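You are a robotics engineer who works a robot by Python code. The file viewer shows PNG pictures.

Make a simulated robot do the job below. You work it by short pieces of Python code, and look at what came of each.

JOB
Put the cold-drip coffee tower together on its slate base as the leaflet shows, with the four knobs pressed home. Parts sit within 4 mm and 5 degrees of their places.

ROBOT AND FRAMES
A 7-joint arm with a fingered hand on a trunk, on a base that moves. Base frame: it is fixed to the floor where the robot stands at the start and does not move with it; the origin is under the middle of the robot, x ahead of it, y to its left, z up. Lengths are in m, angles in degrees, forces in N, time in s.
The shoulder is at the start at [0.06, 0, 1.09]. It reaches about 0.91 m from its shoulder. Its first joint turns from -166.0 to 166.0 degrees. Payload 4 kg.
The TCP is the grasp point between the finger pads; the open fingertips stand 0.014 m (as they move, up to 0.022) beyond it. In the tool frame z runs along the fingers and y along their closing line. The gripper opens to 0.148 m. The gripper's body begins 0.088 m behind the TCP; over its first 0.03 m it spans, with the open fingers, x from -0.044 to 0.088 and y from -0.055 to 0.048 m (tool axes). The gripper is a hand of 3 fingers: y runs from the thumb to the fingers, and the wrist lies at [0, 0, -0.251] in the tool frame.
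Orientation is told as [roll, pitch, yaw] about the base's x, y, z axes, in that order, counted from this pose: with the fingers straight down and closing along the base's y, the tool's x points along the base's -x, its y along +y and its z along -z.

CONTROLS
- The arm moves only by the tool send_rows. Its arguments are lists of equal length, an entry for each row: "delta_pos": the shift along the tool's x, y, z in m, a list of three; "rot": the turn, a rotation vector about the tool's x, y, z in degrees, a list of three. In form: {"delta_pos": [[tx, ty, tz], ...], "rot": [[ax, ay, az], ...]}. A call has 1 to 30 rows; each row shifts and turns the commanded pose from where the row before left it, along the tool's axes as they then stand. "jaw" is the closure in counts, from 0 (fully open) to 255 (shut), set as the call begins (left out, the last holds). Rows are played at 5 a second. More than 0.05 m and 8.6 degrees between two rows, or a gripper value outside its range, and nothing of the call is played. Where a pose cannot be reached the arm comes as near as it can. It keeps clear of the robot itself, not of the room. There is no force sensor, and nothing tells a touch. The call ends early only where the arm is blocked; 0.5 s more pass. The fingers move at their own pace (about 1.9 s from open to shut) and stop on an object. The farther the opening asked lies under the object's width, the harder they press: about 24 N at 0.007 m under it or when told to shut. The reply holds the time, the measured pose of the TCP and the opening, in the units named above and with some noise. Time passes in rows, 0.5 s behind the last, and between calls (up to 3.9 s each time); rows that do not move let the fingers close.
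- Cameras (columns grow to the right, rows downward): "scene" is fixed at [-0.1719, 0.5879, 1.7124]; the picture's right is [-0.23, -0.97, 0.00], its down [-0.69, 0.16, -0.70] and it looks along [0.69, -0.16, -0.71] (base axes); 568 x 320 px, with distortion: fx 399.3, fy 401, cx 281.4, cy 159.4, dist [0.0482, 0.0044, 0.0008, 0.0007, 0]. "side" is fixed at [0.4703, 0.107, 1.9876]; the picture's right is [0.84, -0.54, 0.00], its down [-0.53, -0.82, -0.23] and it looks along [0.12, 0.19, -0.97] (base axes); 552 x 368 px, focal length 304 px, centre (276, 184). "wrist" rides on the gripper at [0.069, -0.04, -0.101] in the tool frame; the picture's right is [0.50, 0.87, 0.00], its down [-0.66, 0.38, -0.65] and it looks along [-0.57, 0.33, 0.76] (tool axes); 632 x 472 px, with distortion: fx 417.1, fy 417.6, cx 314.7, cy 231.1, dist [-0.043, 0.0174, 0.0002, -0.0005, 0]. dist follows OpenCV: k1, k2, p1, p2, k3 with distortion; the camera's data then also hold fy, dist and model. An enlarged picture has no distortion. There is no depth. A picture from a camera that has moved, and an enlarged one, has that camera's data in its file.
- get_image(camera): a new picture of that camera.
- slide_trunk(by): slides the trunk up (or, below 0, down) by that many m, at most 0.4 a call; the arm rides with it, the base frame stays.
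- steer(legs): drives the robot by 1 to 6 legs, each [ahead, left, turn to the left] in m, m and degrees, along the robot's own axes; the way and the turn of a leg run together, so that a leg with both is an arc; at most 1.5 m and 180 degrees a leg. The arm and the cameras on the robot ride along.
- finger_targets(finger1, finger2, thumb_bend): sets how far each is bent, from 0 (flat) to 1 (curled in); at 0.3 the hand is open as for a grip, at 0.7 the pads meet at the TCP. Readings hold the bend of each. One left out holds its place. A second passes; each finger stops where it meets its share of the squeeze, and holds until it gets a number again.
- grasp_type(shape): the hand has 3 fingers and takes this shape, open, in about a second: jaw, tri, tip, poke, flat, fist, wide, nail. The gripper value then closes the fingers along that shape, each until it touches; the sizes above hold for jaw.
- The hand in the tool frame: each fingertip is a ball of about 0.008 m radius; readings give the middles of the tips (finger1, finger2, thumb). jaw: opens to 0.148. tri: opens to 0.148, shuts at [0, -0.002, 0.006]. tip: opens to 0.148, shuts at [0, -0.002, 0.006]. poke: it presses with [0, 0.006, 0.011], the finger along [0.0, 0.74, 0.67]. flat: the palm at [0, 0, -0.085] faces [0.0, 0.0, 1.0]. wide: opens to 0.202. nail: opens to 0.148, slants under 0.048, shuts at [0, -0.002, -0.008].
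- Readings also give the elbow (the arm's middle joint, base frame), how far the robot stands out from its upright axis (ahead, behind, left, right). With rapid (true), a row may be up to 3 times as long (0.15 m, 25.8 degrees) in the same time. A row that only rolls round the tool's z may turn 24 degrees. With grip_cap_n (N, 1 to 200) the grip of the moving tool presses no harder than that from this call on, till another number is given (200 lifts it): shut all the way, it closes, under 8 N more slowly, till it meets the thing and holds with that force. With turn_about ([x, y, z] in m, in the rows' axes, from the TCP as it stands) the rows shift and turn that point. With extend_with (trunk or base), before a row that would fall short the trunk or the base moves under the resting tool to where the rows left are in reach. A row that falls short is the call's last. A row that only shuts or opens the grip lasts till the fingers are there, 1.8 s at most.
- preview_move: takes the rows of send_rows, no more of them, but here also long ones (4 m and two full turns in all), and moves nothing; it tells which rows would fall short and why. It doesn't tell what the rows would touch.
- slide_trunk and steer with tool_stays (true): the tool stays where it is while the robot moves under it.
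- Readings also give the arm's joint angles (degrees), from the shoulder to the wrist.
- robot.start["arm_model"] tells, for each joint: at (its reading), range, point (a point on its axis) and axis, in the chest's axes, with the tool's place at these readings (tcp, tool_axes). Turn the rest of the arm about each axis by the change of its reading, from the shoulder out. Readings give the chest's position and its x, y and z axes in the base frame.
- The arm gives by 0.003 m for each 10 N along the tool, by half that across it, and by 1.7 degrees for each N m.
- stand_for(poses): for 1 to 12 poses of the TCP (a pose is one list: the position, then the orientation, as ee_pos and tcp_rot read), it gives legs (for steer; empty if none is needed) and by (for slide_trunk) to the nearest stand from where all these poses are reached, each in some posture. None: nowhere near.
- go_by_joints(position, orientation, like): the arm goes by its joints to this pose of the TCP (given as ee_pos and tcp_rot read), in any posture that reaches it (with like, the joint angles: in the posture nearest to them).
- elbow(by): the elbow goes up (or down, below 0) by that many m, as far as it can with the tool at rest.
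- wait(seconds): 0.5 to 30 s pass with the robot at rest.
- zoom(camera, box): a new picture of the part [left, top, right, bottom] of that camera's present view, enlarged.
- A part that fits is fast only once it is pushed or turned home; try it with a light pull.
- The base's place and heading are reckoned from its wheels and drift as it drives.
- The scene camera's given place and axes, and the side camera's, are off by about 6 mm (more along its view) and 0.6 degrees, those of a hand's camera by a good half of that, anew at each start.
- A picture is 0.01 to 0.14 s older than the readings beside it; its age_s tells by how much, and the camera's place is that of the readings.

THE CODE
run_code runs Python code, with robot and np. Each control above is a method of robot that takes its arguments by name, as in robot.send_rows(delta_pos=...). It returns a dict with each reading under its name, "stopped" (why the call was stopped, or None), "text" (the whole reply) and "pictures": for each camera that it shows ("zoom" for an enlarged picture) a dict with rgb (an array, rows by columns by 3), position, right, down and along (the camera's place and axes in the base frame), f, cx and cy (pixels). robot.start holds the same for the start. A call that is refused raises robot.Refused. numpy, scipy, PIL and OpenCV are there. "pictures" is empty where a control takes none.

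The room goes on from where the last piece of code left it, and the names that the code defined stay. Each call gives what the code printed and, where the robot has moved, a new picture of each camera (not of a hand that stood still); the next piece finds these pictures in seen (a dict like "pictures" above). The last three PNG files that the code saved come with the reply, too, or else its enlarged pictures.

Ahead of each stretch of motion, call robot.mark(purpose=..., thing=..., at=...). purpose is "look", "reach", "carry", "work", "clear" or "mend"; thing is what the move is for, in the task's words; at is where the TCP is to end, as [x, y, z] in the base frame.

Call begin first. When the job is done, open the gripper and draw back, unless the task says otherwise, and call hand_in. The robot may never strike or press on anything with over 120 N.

Request:
begin()

```text
The code runs in /workdir/runs/start0.
time_s: 0.0
ee_pos: [0.3379, 0.1453, 1.0658]
tcp_rot: [-0.1, 0.0, -0.1]
width: 0.1481
shape: jaw
bend: [0.3, 0.3, 0.3]
fingertips: [[0.0704, 0.0407, 0.0066], [-0.0708, 0.0404, 0.0057], [0.0002, -0.0819, 0.0061]]
joint angles: [-24.4, -4.6, 3.1, 121.2, 0.3, 63.4, -62.6]
elbow: [0.0721, 0.0046, 1.4269]
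trunk travel left (down, up): [-0.525, 0.065]
robot x, y, heading: [-0.0054, -0.0017, -0.1]
stands out: [0.422, 0.285, 0.336, 0.261]
chest position: [-0.0006, 0.0007, 1.0889]
chest axes: [[1.0, 0.0, 0.0], [0.0, 1.0, -0.0001], [0.0, 0.0001, 1.0]]
at 0 s; pictures: scene, wrist, side
```

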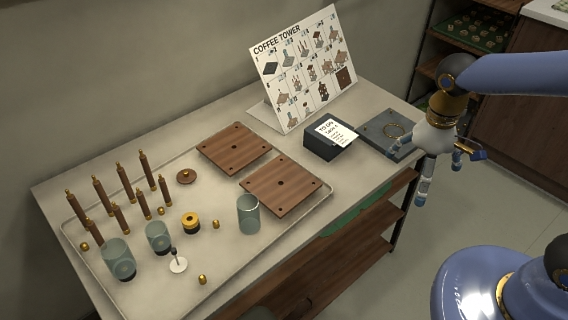

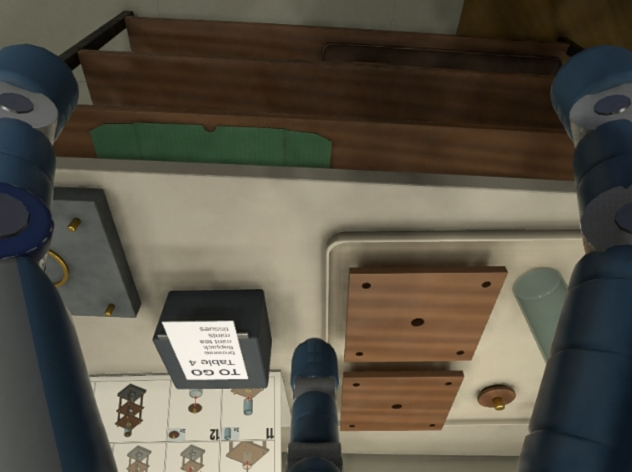

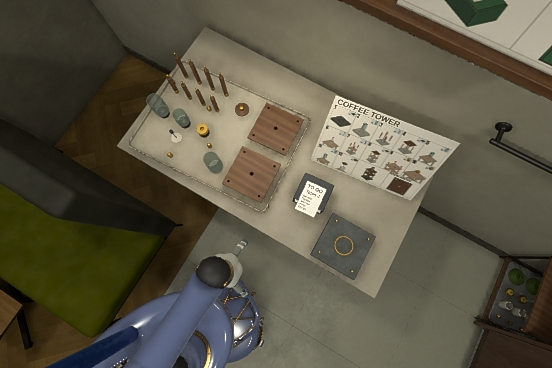

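```python
import numpy as np, cv2
from PIL import Image
print(robot.start.keys())
print(robot.start['arm_model'])
for k,p in robot.start['pictures'].items():
    print(k,{a:b for a,b in p.items() if a!='rgb'})
def save(p,name,s=1):
    im=Image.fromarray(np.asarray(p['rgb']).astype(np.uint8))
    if s!=1: im=im.resize((int(im.width*s),int(im.height*s)),Image.LANCZOS)
    im.save(name)
z=robot.zoom(camera='side',box=[305,85,470,205]); p=z['pictures']['zoom']; print(p['rgb'].shape, z['text']); save(p,'a.png')
z=robot.zoom(camera='scene',box=[240,0,370,140]); p=z['pictures']['zoom']; print(p['rgb'].shape); save(p,'b.png')
z=robot.zoom(camera='scene',box=[50,130,250,310]); p=z['pictures']['zoom']; print(p['rgb'].shape); save(p,'c.png')
```

```text
dict_keys(['stopped', 'text', 'time_s', 'ee_pos', 'tcp_rot', 'width', 'shape', 'bend', 'fingertips', 'joint angles', 'elbow', 'trunk travel left (down, up)', 'robot x, y, heading', 'stands out', 'chest position', 'chest axes', 'pictures', 'arm_model'])
{'at': [-24.41, -4.63, 3.06, 121.19, 0.26, 63.42, -62.64], 'range': [[-164.0, 164.0], [-84.0, 118.0], [-147.0, 147.0], [2.0, 147.0], [-164.0, 164.0], [-115.0, 115.0], [-172.0, 172.0]], 'point': [[0.06, -0.0001, -0.1617], [0.06, -0.0001, 0.0002], [0.0526, -0.0035, 0.1008], [0.0676, 0.0054, 0.3386], [0.1642, 0.0556, 0.325], [0.3389, 0.146, 0.2266], [0.3389, 0.146, 0.1566]], 'axis': [[0.0, 0.0001, -1.0], [-0.4133, 0.9106, 0.0001], [-0.0734, -0.0334, 0.9967], [-0.4612, 0.8873, -0.0042], [0.7944, 0.4108, -0.4473], [-0.4594, 0.8882, -0.0001], [0.0002, 0.0, -1.0]], 'slides': [False, False, False, False, False, False, False], 'tcp': [0.339, 0.146, -0.024], 'tool_axes': [[-1.0, 0.0002, -0.0002], [0.0002, 1.0, 0.0], [0.0002, 0.0, -1.0]]}
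scene {'position': array([-0.1719,  0.5879,  1.7124]), 'right': array([-0.229 , -0.9734,  0.    ]), 'down': array([-0.6916,  0.1627, -0.7037]), 'along': array([ 0.685 , -0.1611, -0.7105]), 'f': 399.3, 'cx': 281.4, 'cy': 159.4, 'fy': 401.0, 'dist': array([0.0482, 0.0044, 0.0008, 0.0007, 0.    ]), 'model': 'radial', 'age_s': 0.1}
wrist {'position': array([0.271 , 0.1075, 1.1667]), 'right': array([-4.990e-01,  8.665e-01, -8.000e-04]), 'down': array([0.6554, 0.378 , 0.6538]), 'along': array([ 0.5668,  0.3258, -0.7567]), 'f': 417.1, 'cx': 314.7, 'cy': 231.1, 'fy': 417.6, 'dist': array([-0.043 ,  0.0174,  0.0002, -0.0005,  0.    ]), 'model': 'radial', 'age_s': 0.112}
side {'position': array([0.4703, 0.107 , 1.9876]), 'right': array([ 0.8418, -0.5398,  0.    ]), 'down': array([-0.5258, -0.8199, -0.2266]), 'along': array([ 0.1223,  0.1908, -0.974 ]), 'f': 303.8, 'cx': 276.0, 'cy': 184.0, 'age_s': 0.094}
(368, 552, 3) 3.07 times; it has an f, cx and cy of its own
(319, 568, 3)
(319, 568, 3)
at 0 s; pictures: a.png, b.png, c.png
```

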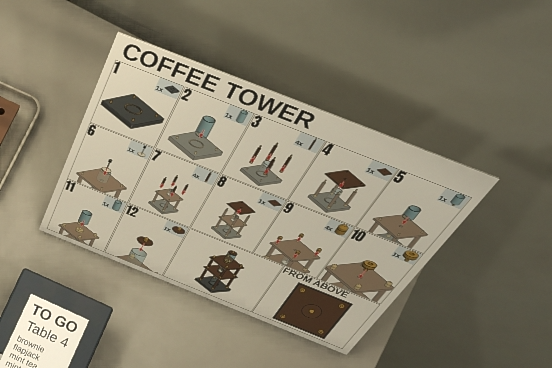

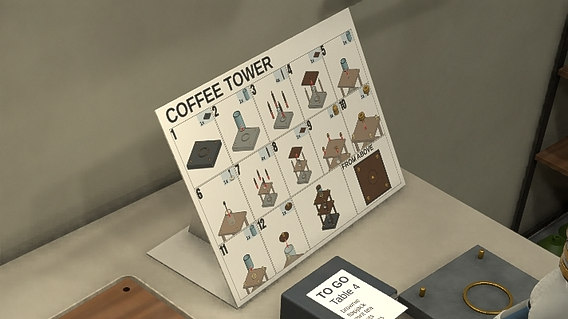

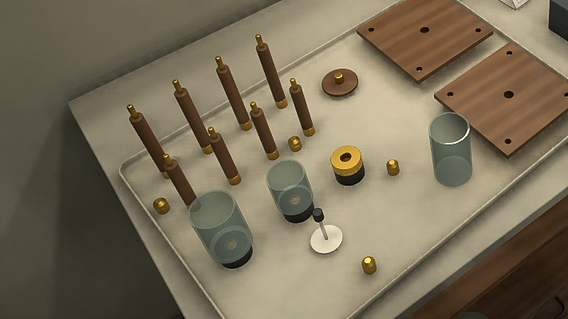

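```python
def Z(cam,box,name=None,s=1):
    z=robot.zoom(camera=cam,box=list(box)); p=z['pictures']['zoom']
    if name: save(p,name,s)
    return p
Z('side',[325,100,385,140],'a.png',2)
Z('side',[375,112,435,152],'b.png',2)
Z('side',[405,125,465,165],'c.png',2)
```

```text
at 0 s; pictures: a.png, b.png, c.png
```

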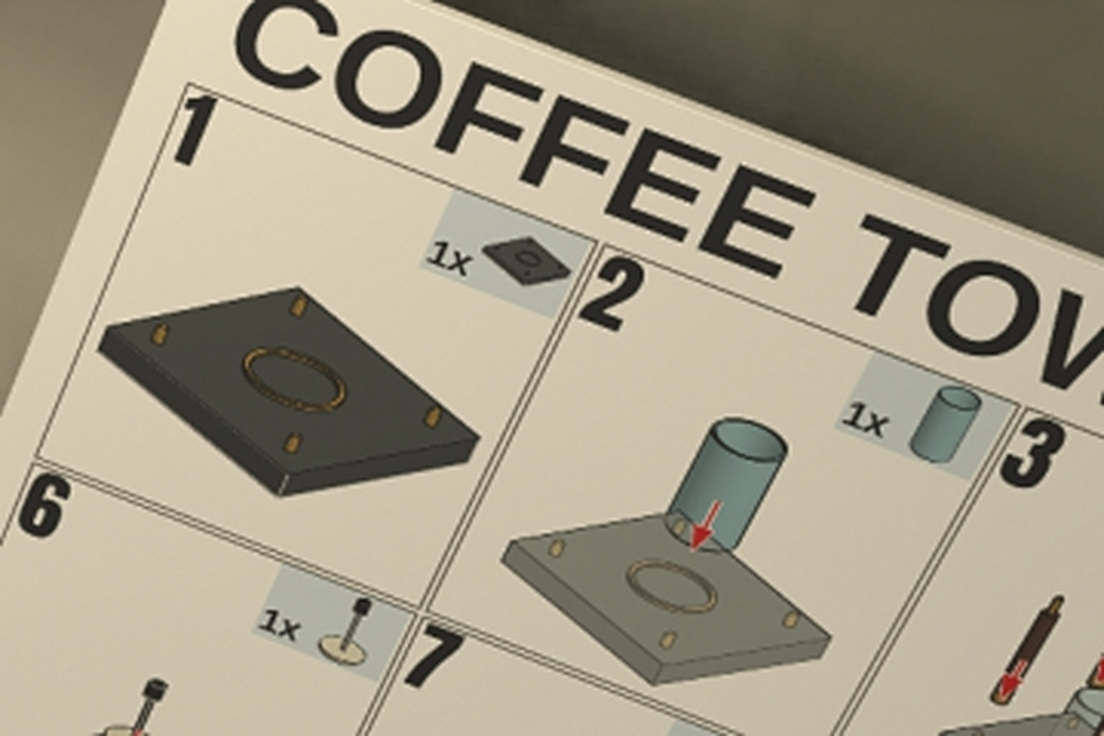

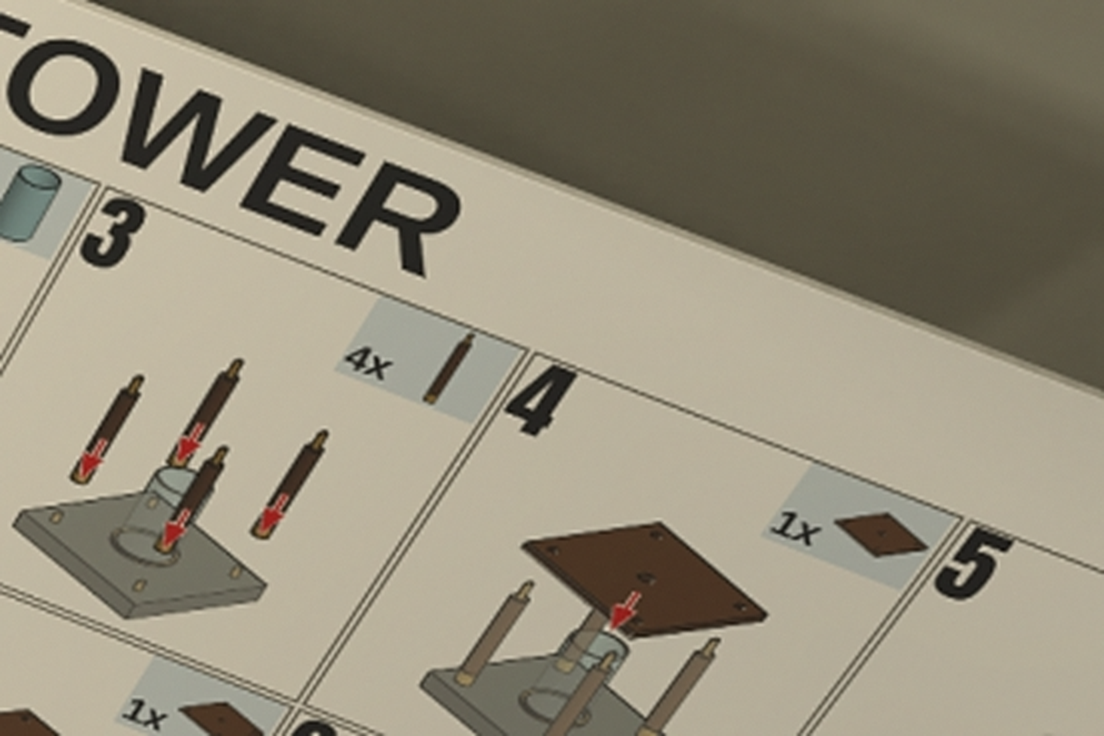

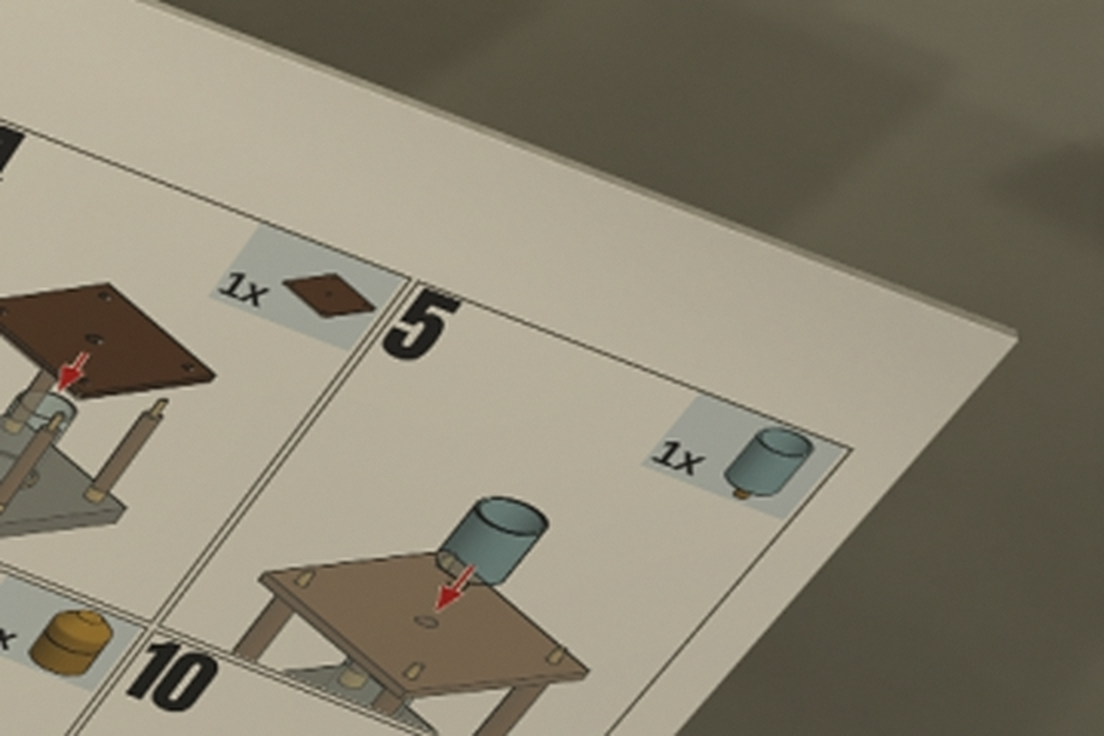

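```python
Z('side',[312,122,372,162],'a.png',2)
Z('side',[360,135,420,175],'b.png',2)
Z('side',[385,150,445,190],'c.png',2)
```

```text
at 0 s; pictures: a.png, b.png, c.png
```

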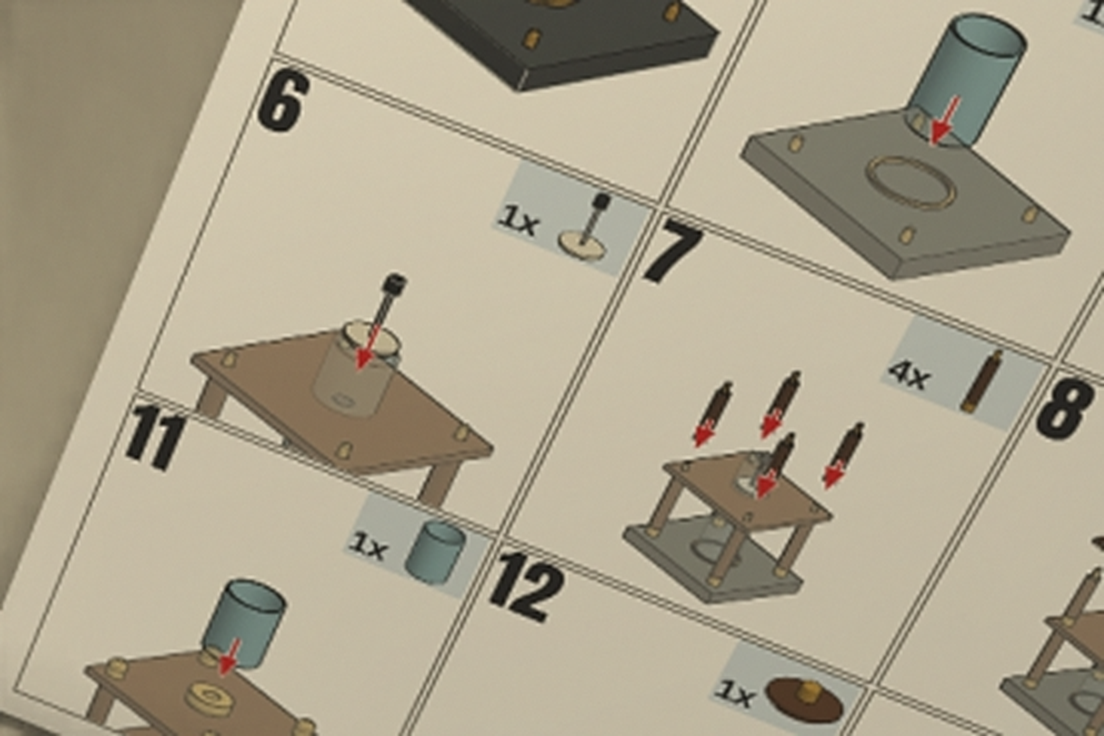

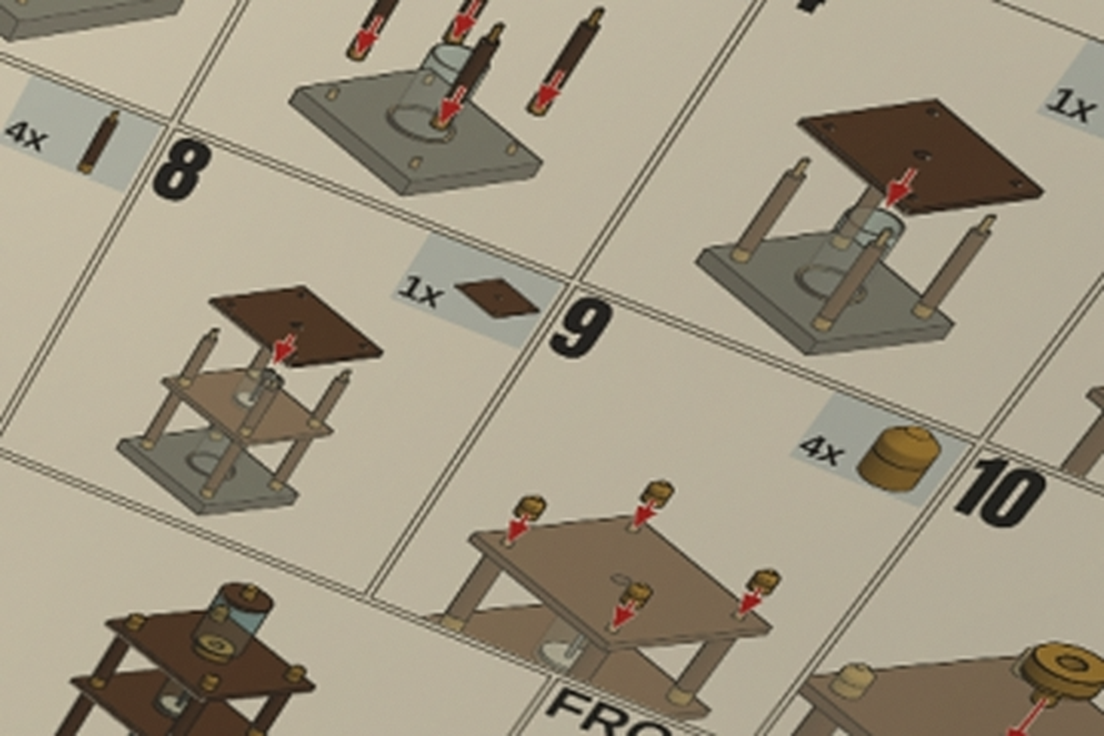

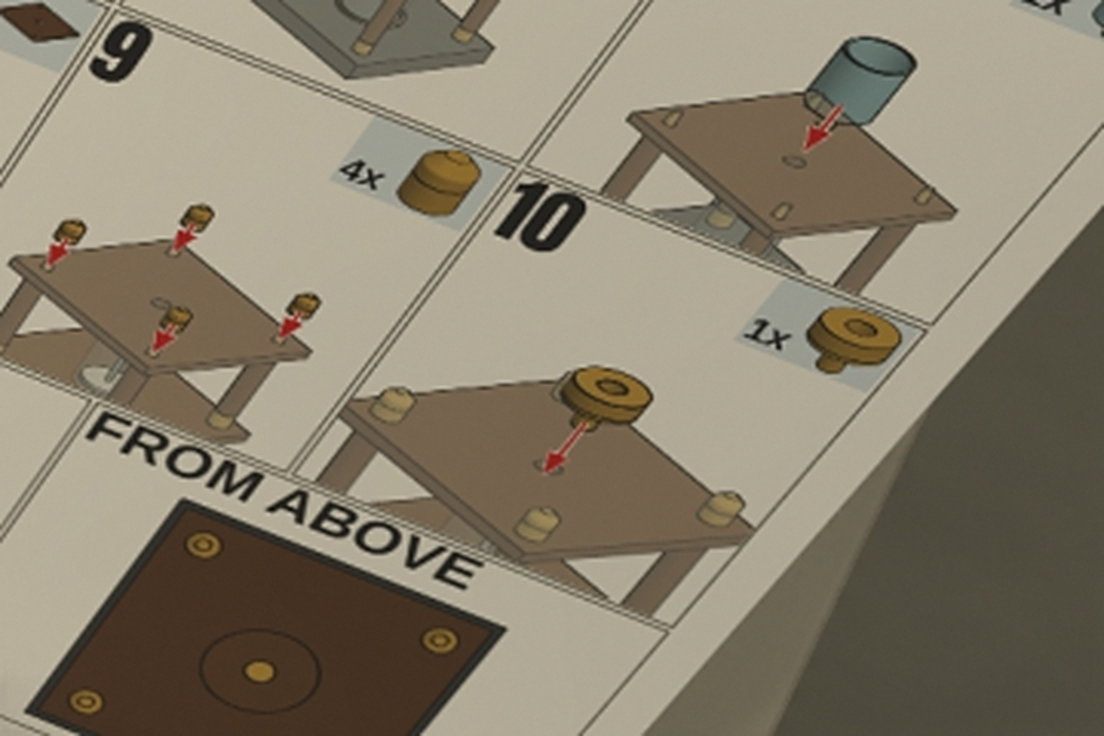

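```python
Z('side',[310,138,370,178],'a.png',2)
Z('side',[350,155,410,195],'b.png',2)
Z('wrist',[80,360,290,472],'c.png',2)
```

```text
at 0 s; pictures: a.png, b.png, c.png
```

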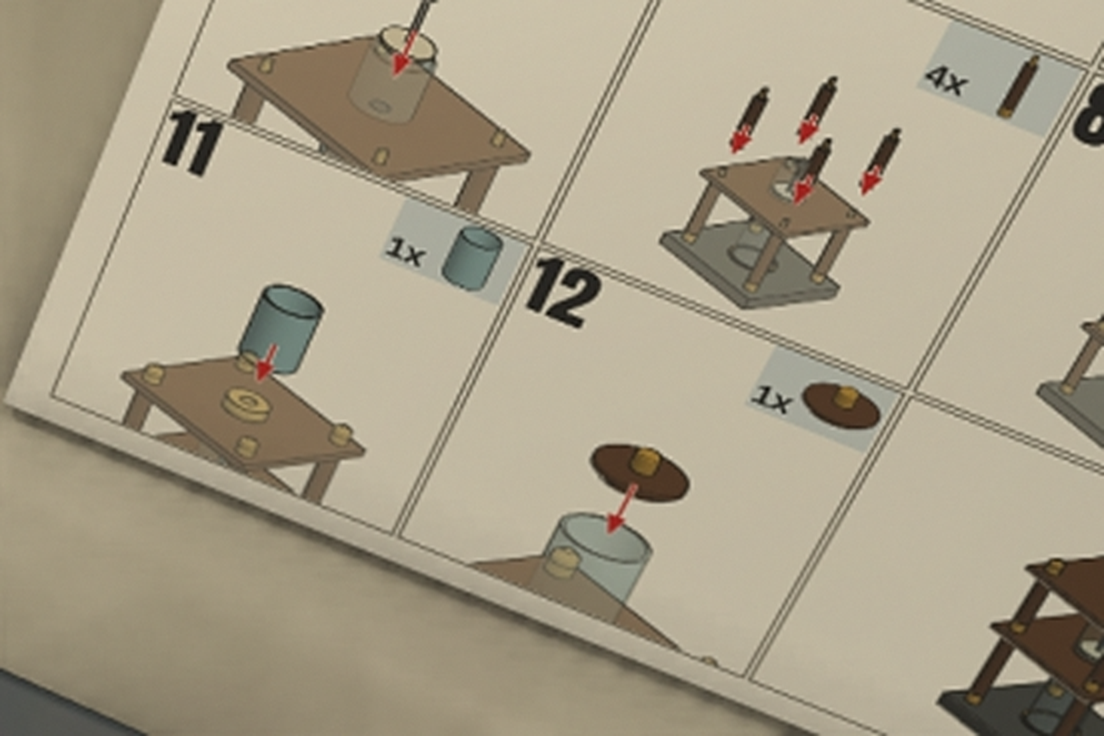

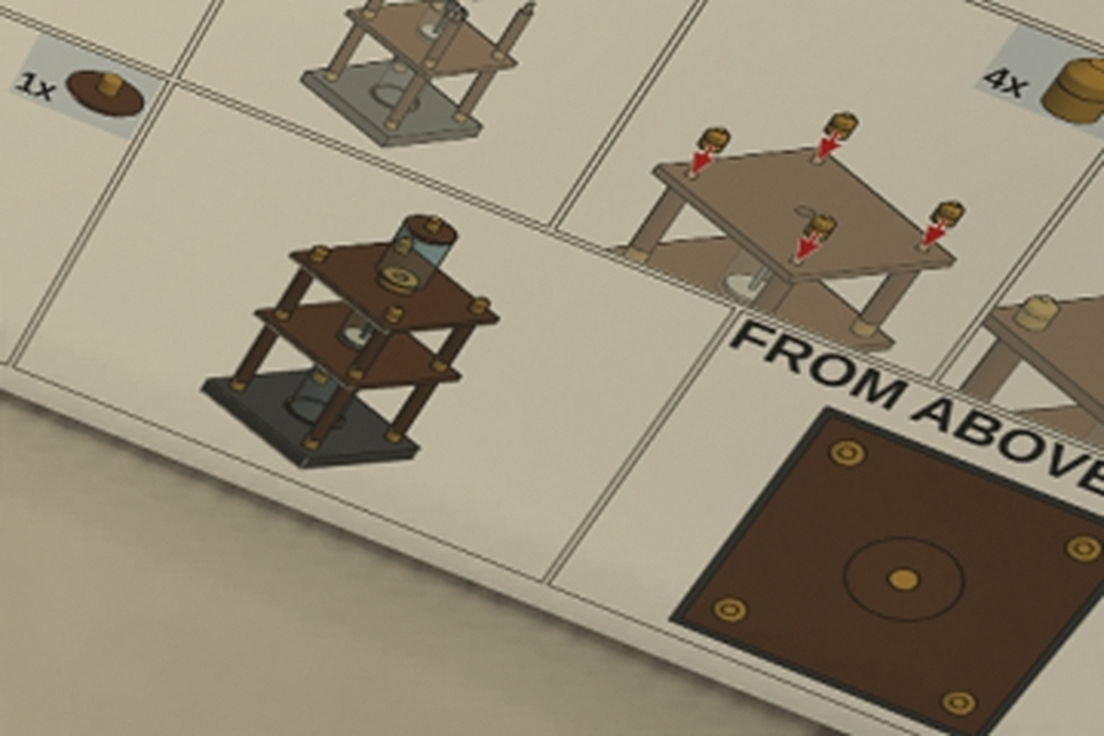

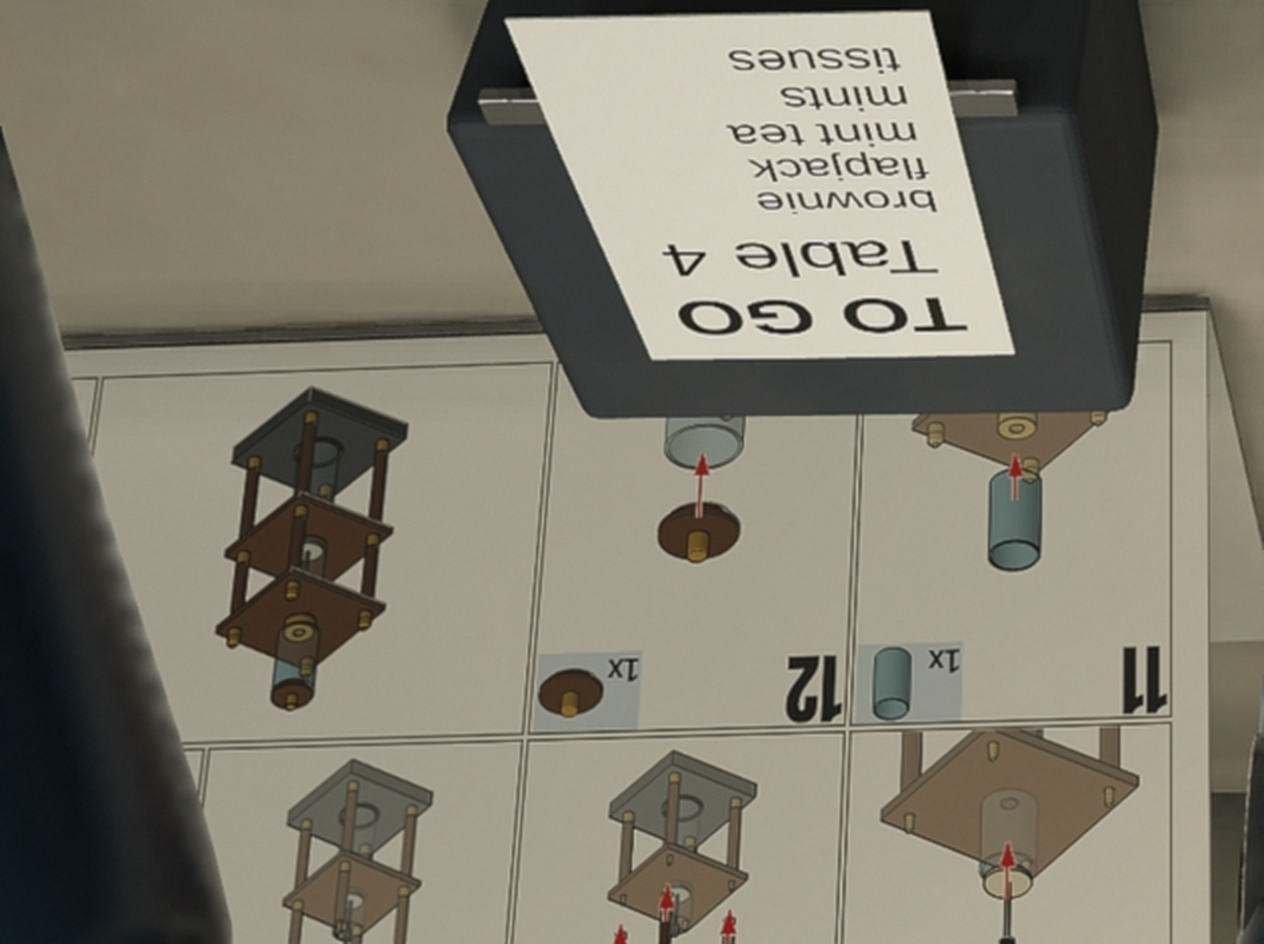

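```python
Z('scene',[55,140,185,240],'a.png',2)
Z('scene',[85,200,245,300],'b.png',2)
Z('scene',[165,110,335,240],'c.png',2)
```

```text
at 0 s; pictures: a.png, b.png, c.png
```

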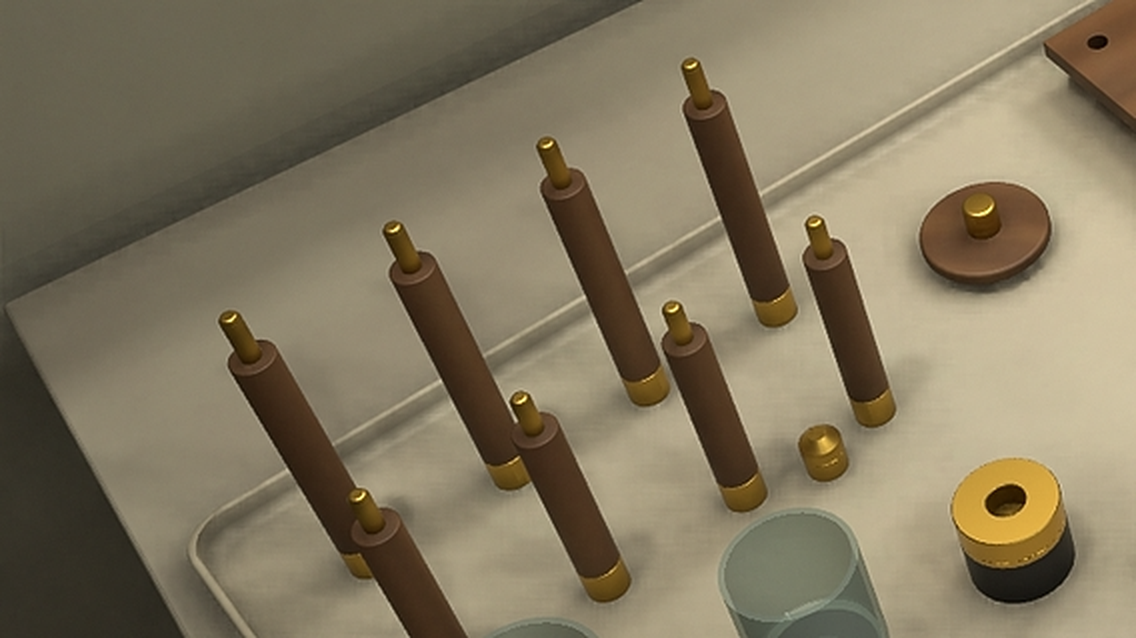

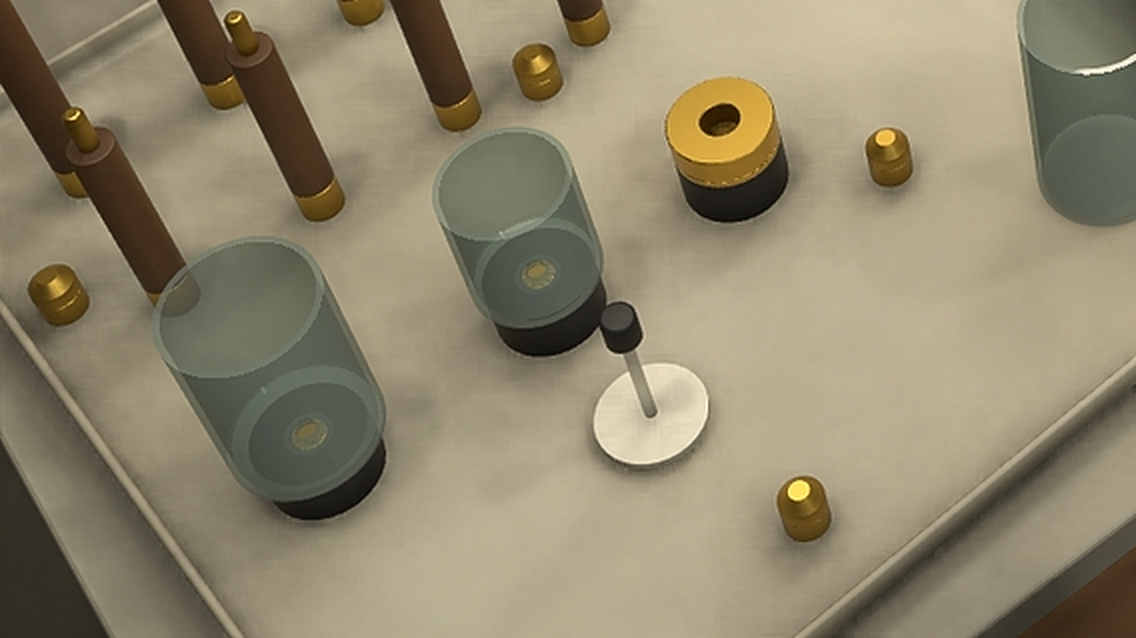

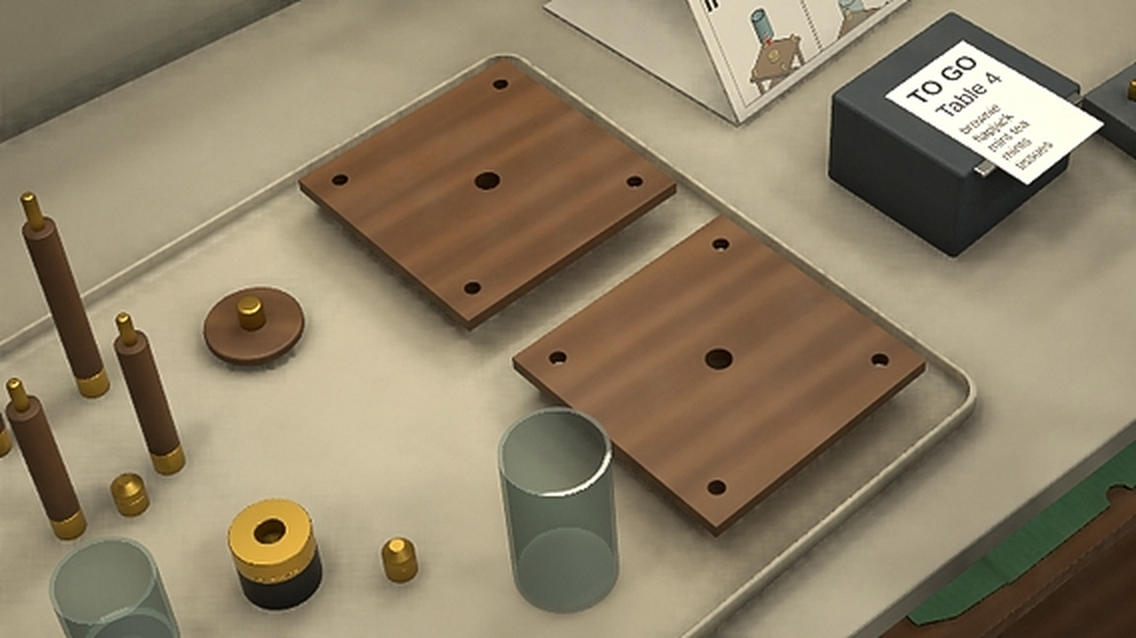

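```python
Z('side',[140,45,260,125],'a.png',2)
Z('side',[130,90,250,180],'b.png',2)
Z('side',[290,195,410,290],'c.png',2)
```

```text
at 0 s; pictures: a.png, b.png, c.png
```

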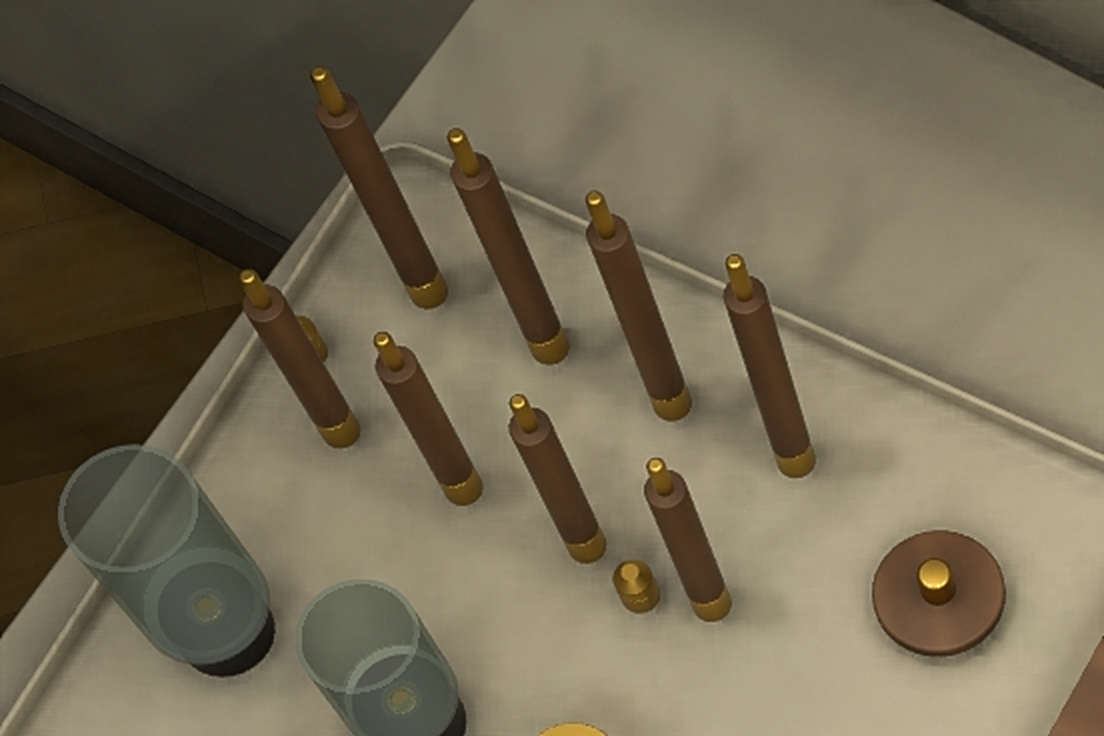

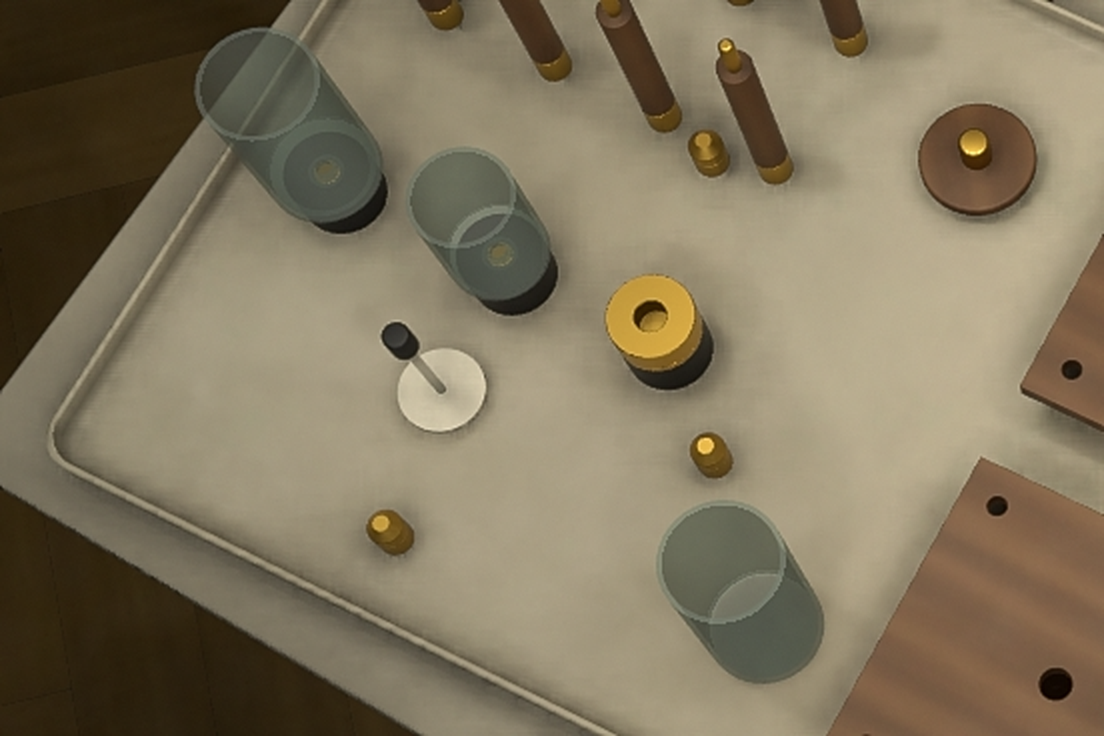

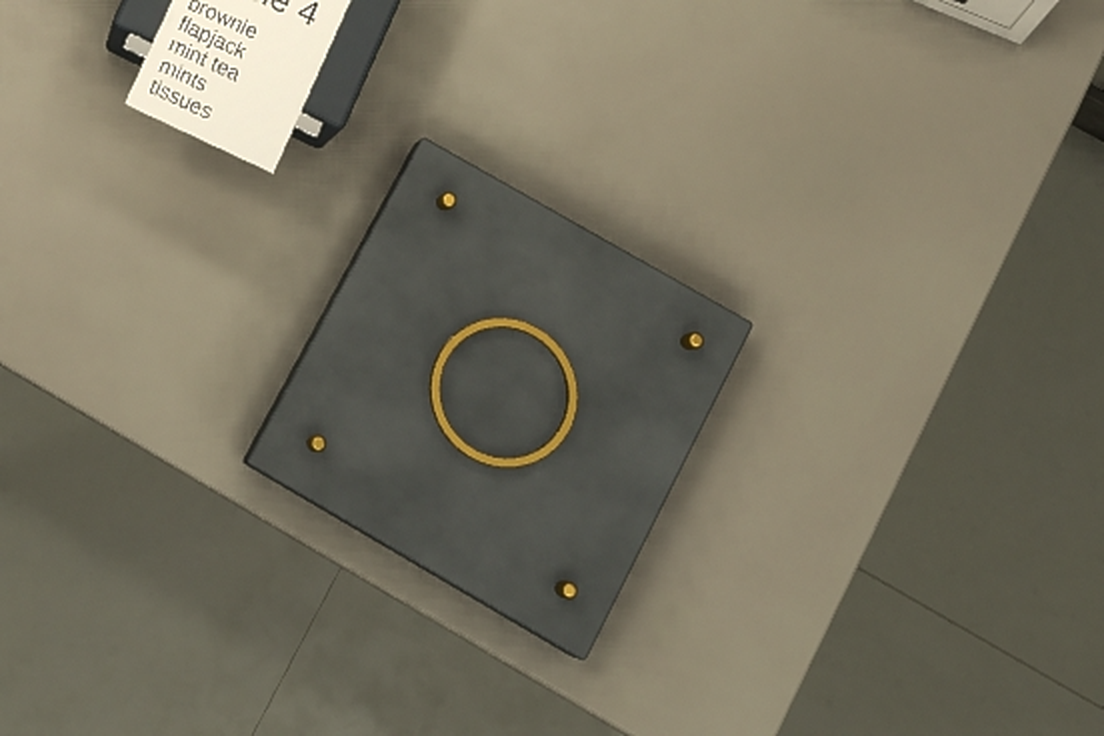

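```python
p=Z('scene',[55,140,150,193]); print({a:b for a,b in p.items() if a!='rgb'})
p=Z('side',[140,45,232,106]); print({a:b for a,b in p.items() if a!='rgb'})
p=Z('wrist',[140,45,245,124]); print({a:b for a,b in p.items() if a!='rgb'})
import time
print(robot.start['text'])
Z('wrist',[320,220,590,450],'a.png',2)
Z('wrist',[20,150,290,400],'b.png',2)
Z('scene',[290,80,440,180],'c.png',2)
```

```text
{'position': array([-0.1719,  0.5879,  1.7124]), 'right': array([-0.229 , -0.9734,  0.    ]), 'down': array([-0.6916,  0.1627, -0.7037]), 'along': array([ 0.685 , -0.1611, -0.7105]), 'f': 2427.2, 'cx': 1359.4, 'cy': 116.9, 'age_s': 0.1}
{'position': array([0.4703, 0.107 , 1.9876]), 'right': array([ 0.8418, -0.5398,  0.    ]), 'down': array([-0.5258, -0.8199, -0.2266]), 'along': array([ 0.1223,  0.1908, -0.974 ]), 'f': 1823.1, 'cx': 816.0, 'cy': 835.0, 'age_s': 0.094}
{'position': array([0.271 , 0.1075, 1.1667]), 'right': array([-4.990e-01,  8.665e-01, -8.000e-04]), 'down': array([0.6554, 0.378 , 0.6538]), 'along': array([ 0.5668,  0.3258, -0.7567]), 'f': 2431.0, 'cx': 1035.8, 'cy': 1098.4, 'age_s': 0.112}
time_s: 0.0
ee_pos: [0.3379, 0.1453, 1.0658]
tcp_rot: [-0.1, 0.0, -0.1]
width: 0.1481
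shape: jaw
bend: [0.3, 0.3, 0.3]
fingertips: [[0.0704, 0.0407, 0.0066], [-0.0708, 0.0404, 0.0057], [0.0002, -0.0819, 0.0061]]
joint angles: [-24.4, -4.6, 3.1, 121.2, 0.3, 63.4, -62.6]
elbow: [0.0721, 0.0046, 1.4269]
trunk travel left (down, up): [-0.525, 0.065]
robot x, y, heading: [-0.0054, -0.0017, -0.1]
stands out: [0.422, 0.285, 0.336, 0.261]
chest position: [-0.0006, 0.0007, 1.0889]
chest axes: [[1.0, 0.0, 0.0], [0.0, 1.0, -0.0001], [0.0, 0.0001, 1.0]]
at 0 s; pictures: a.png, b.png, c.png
```

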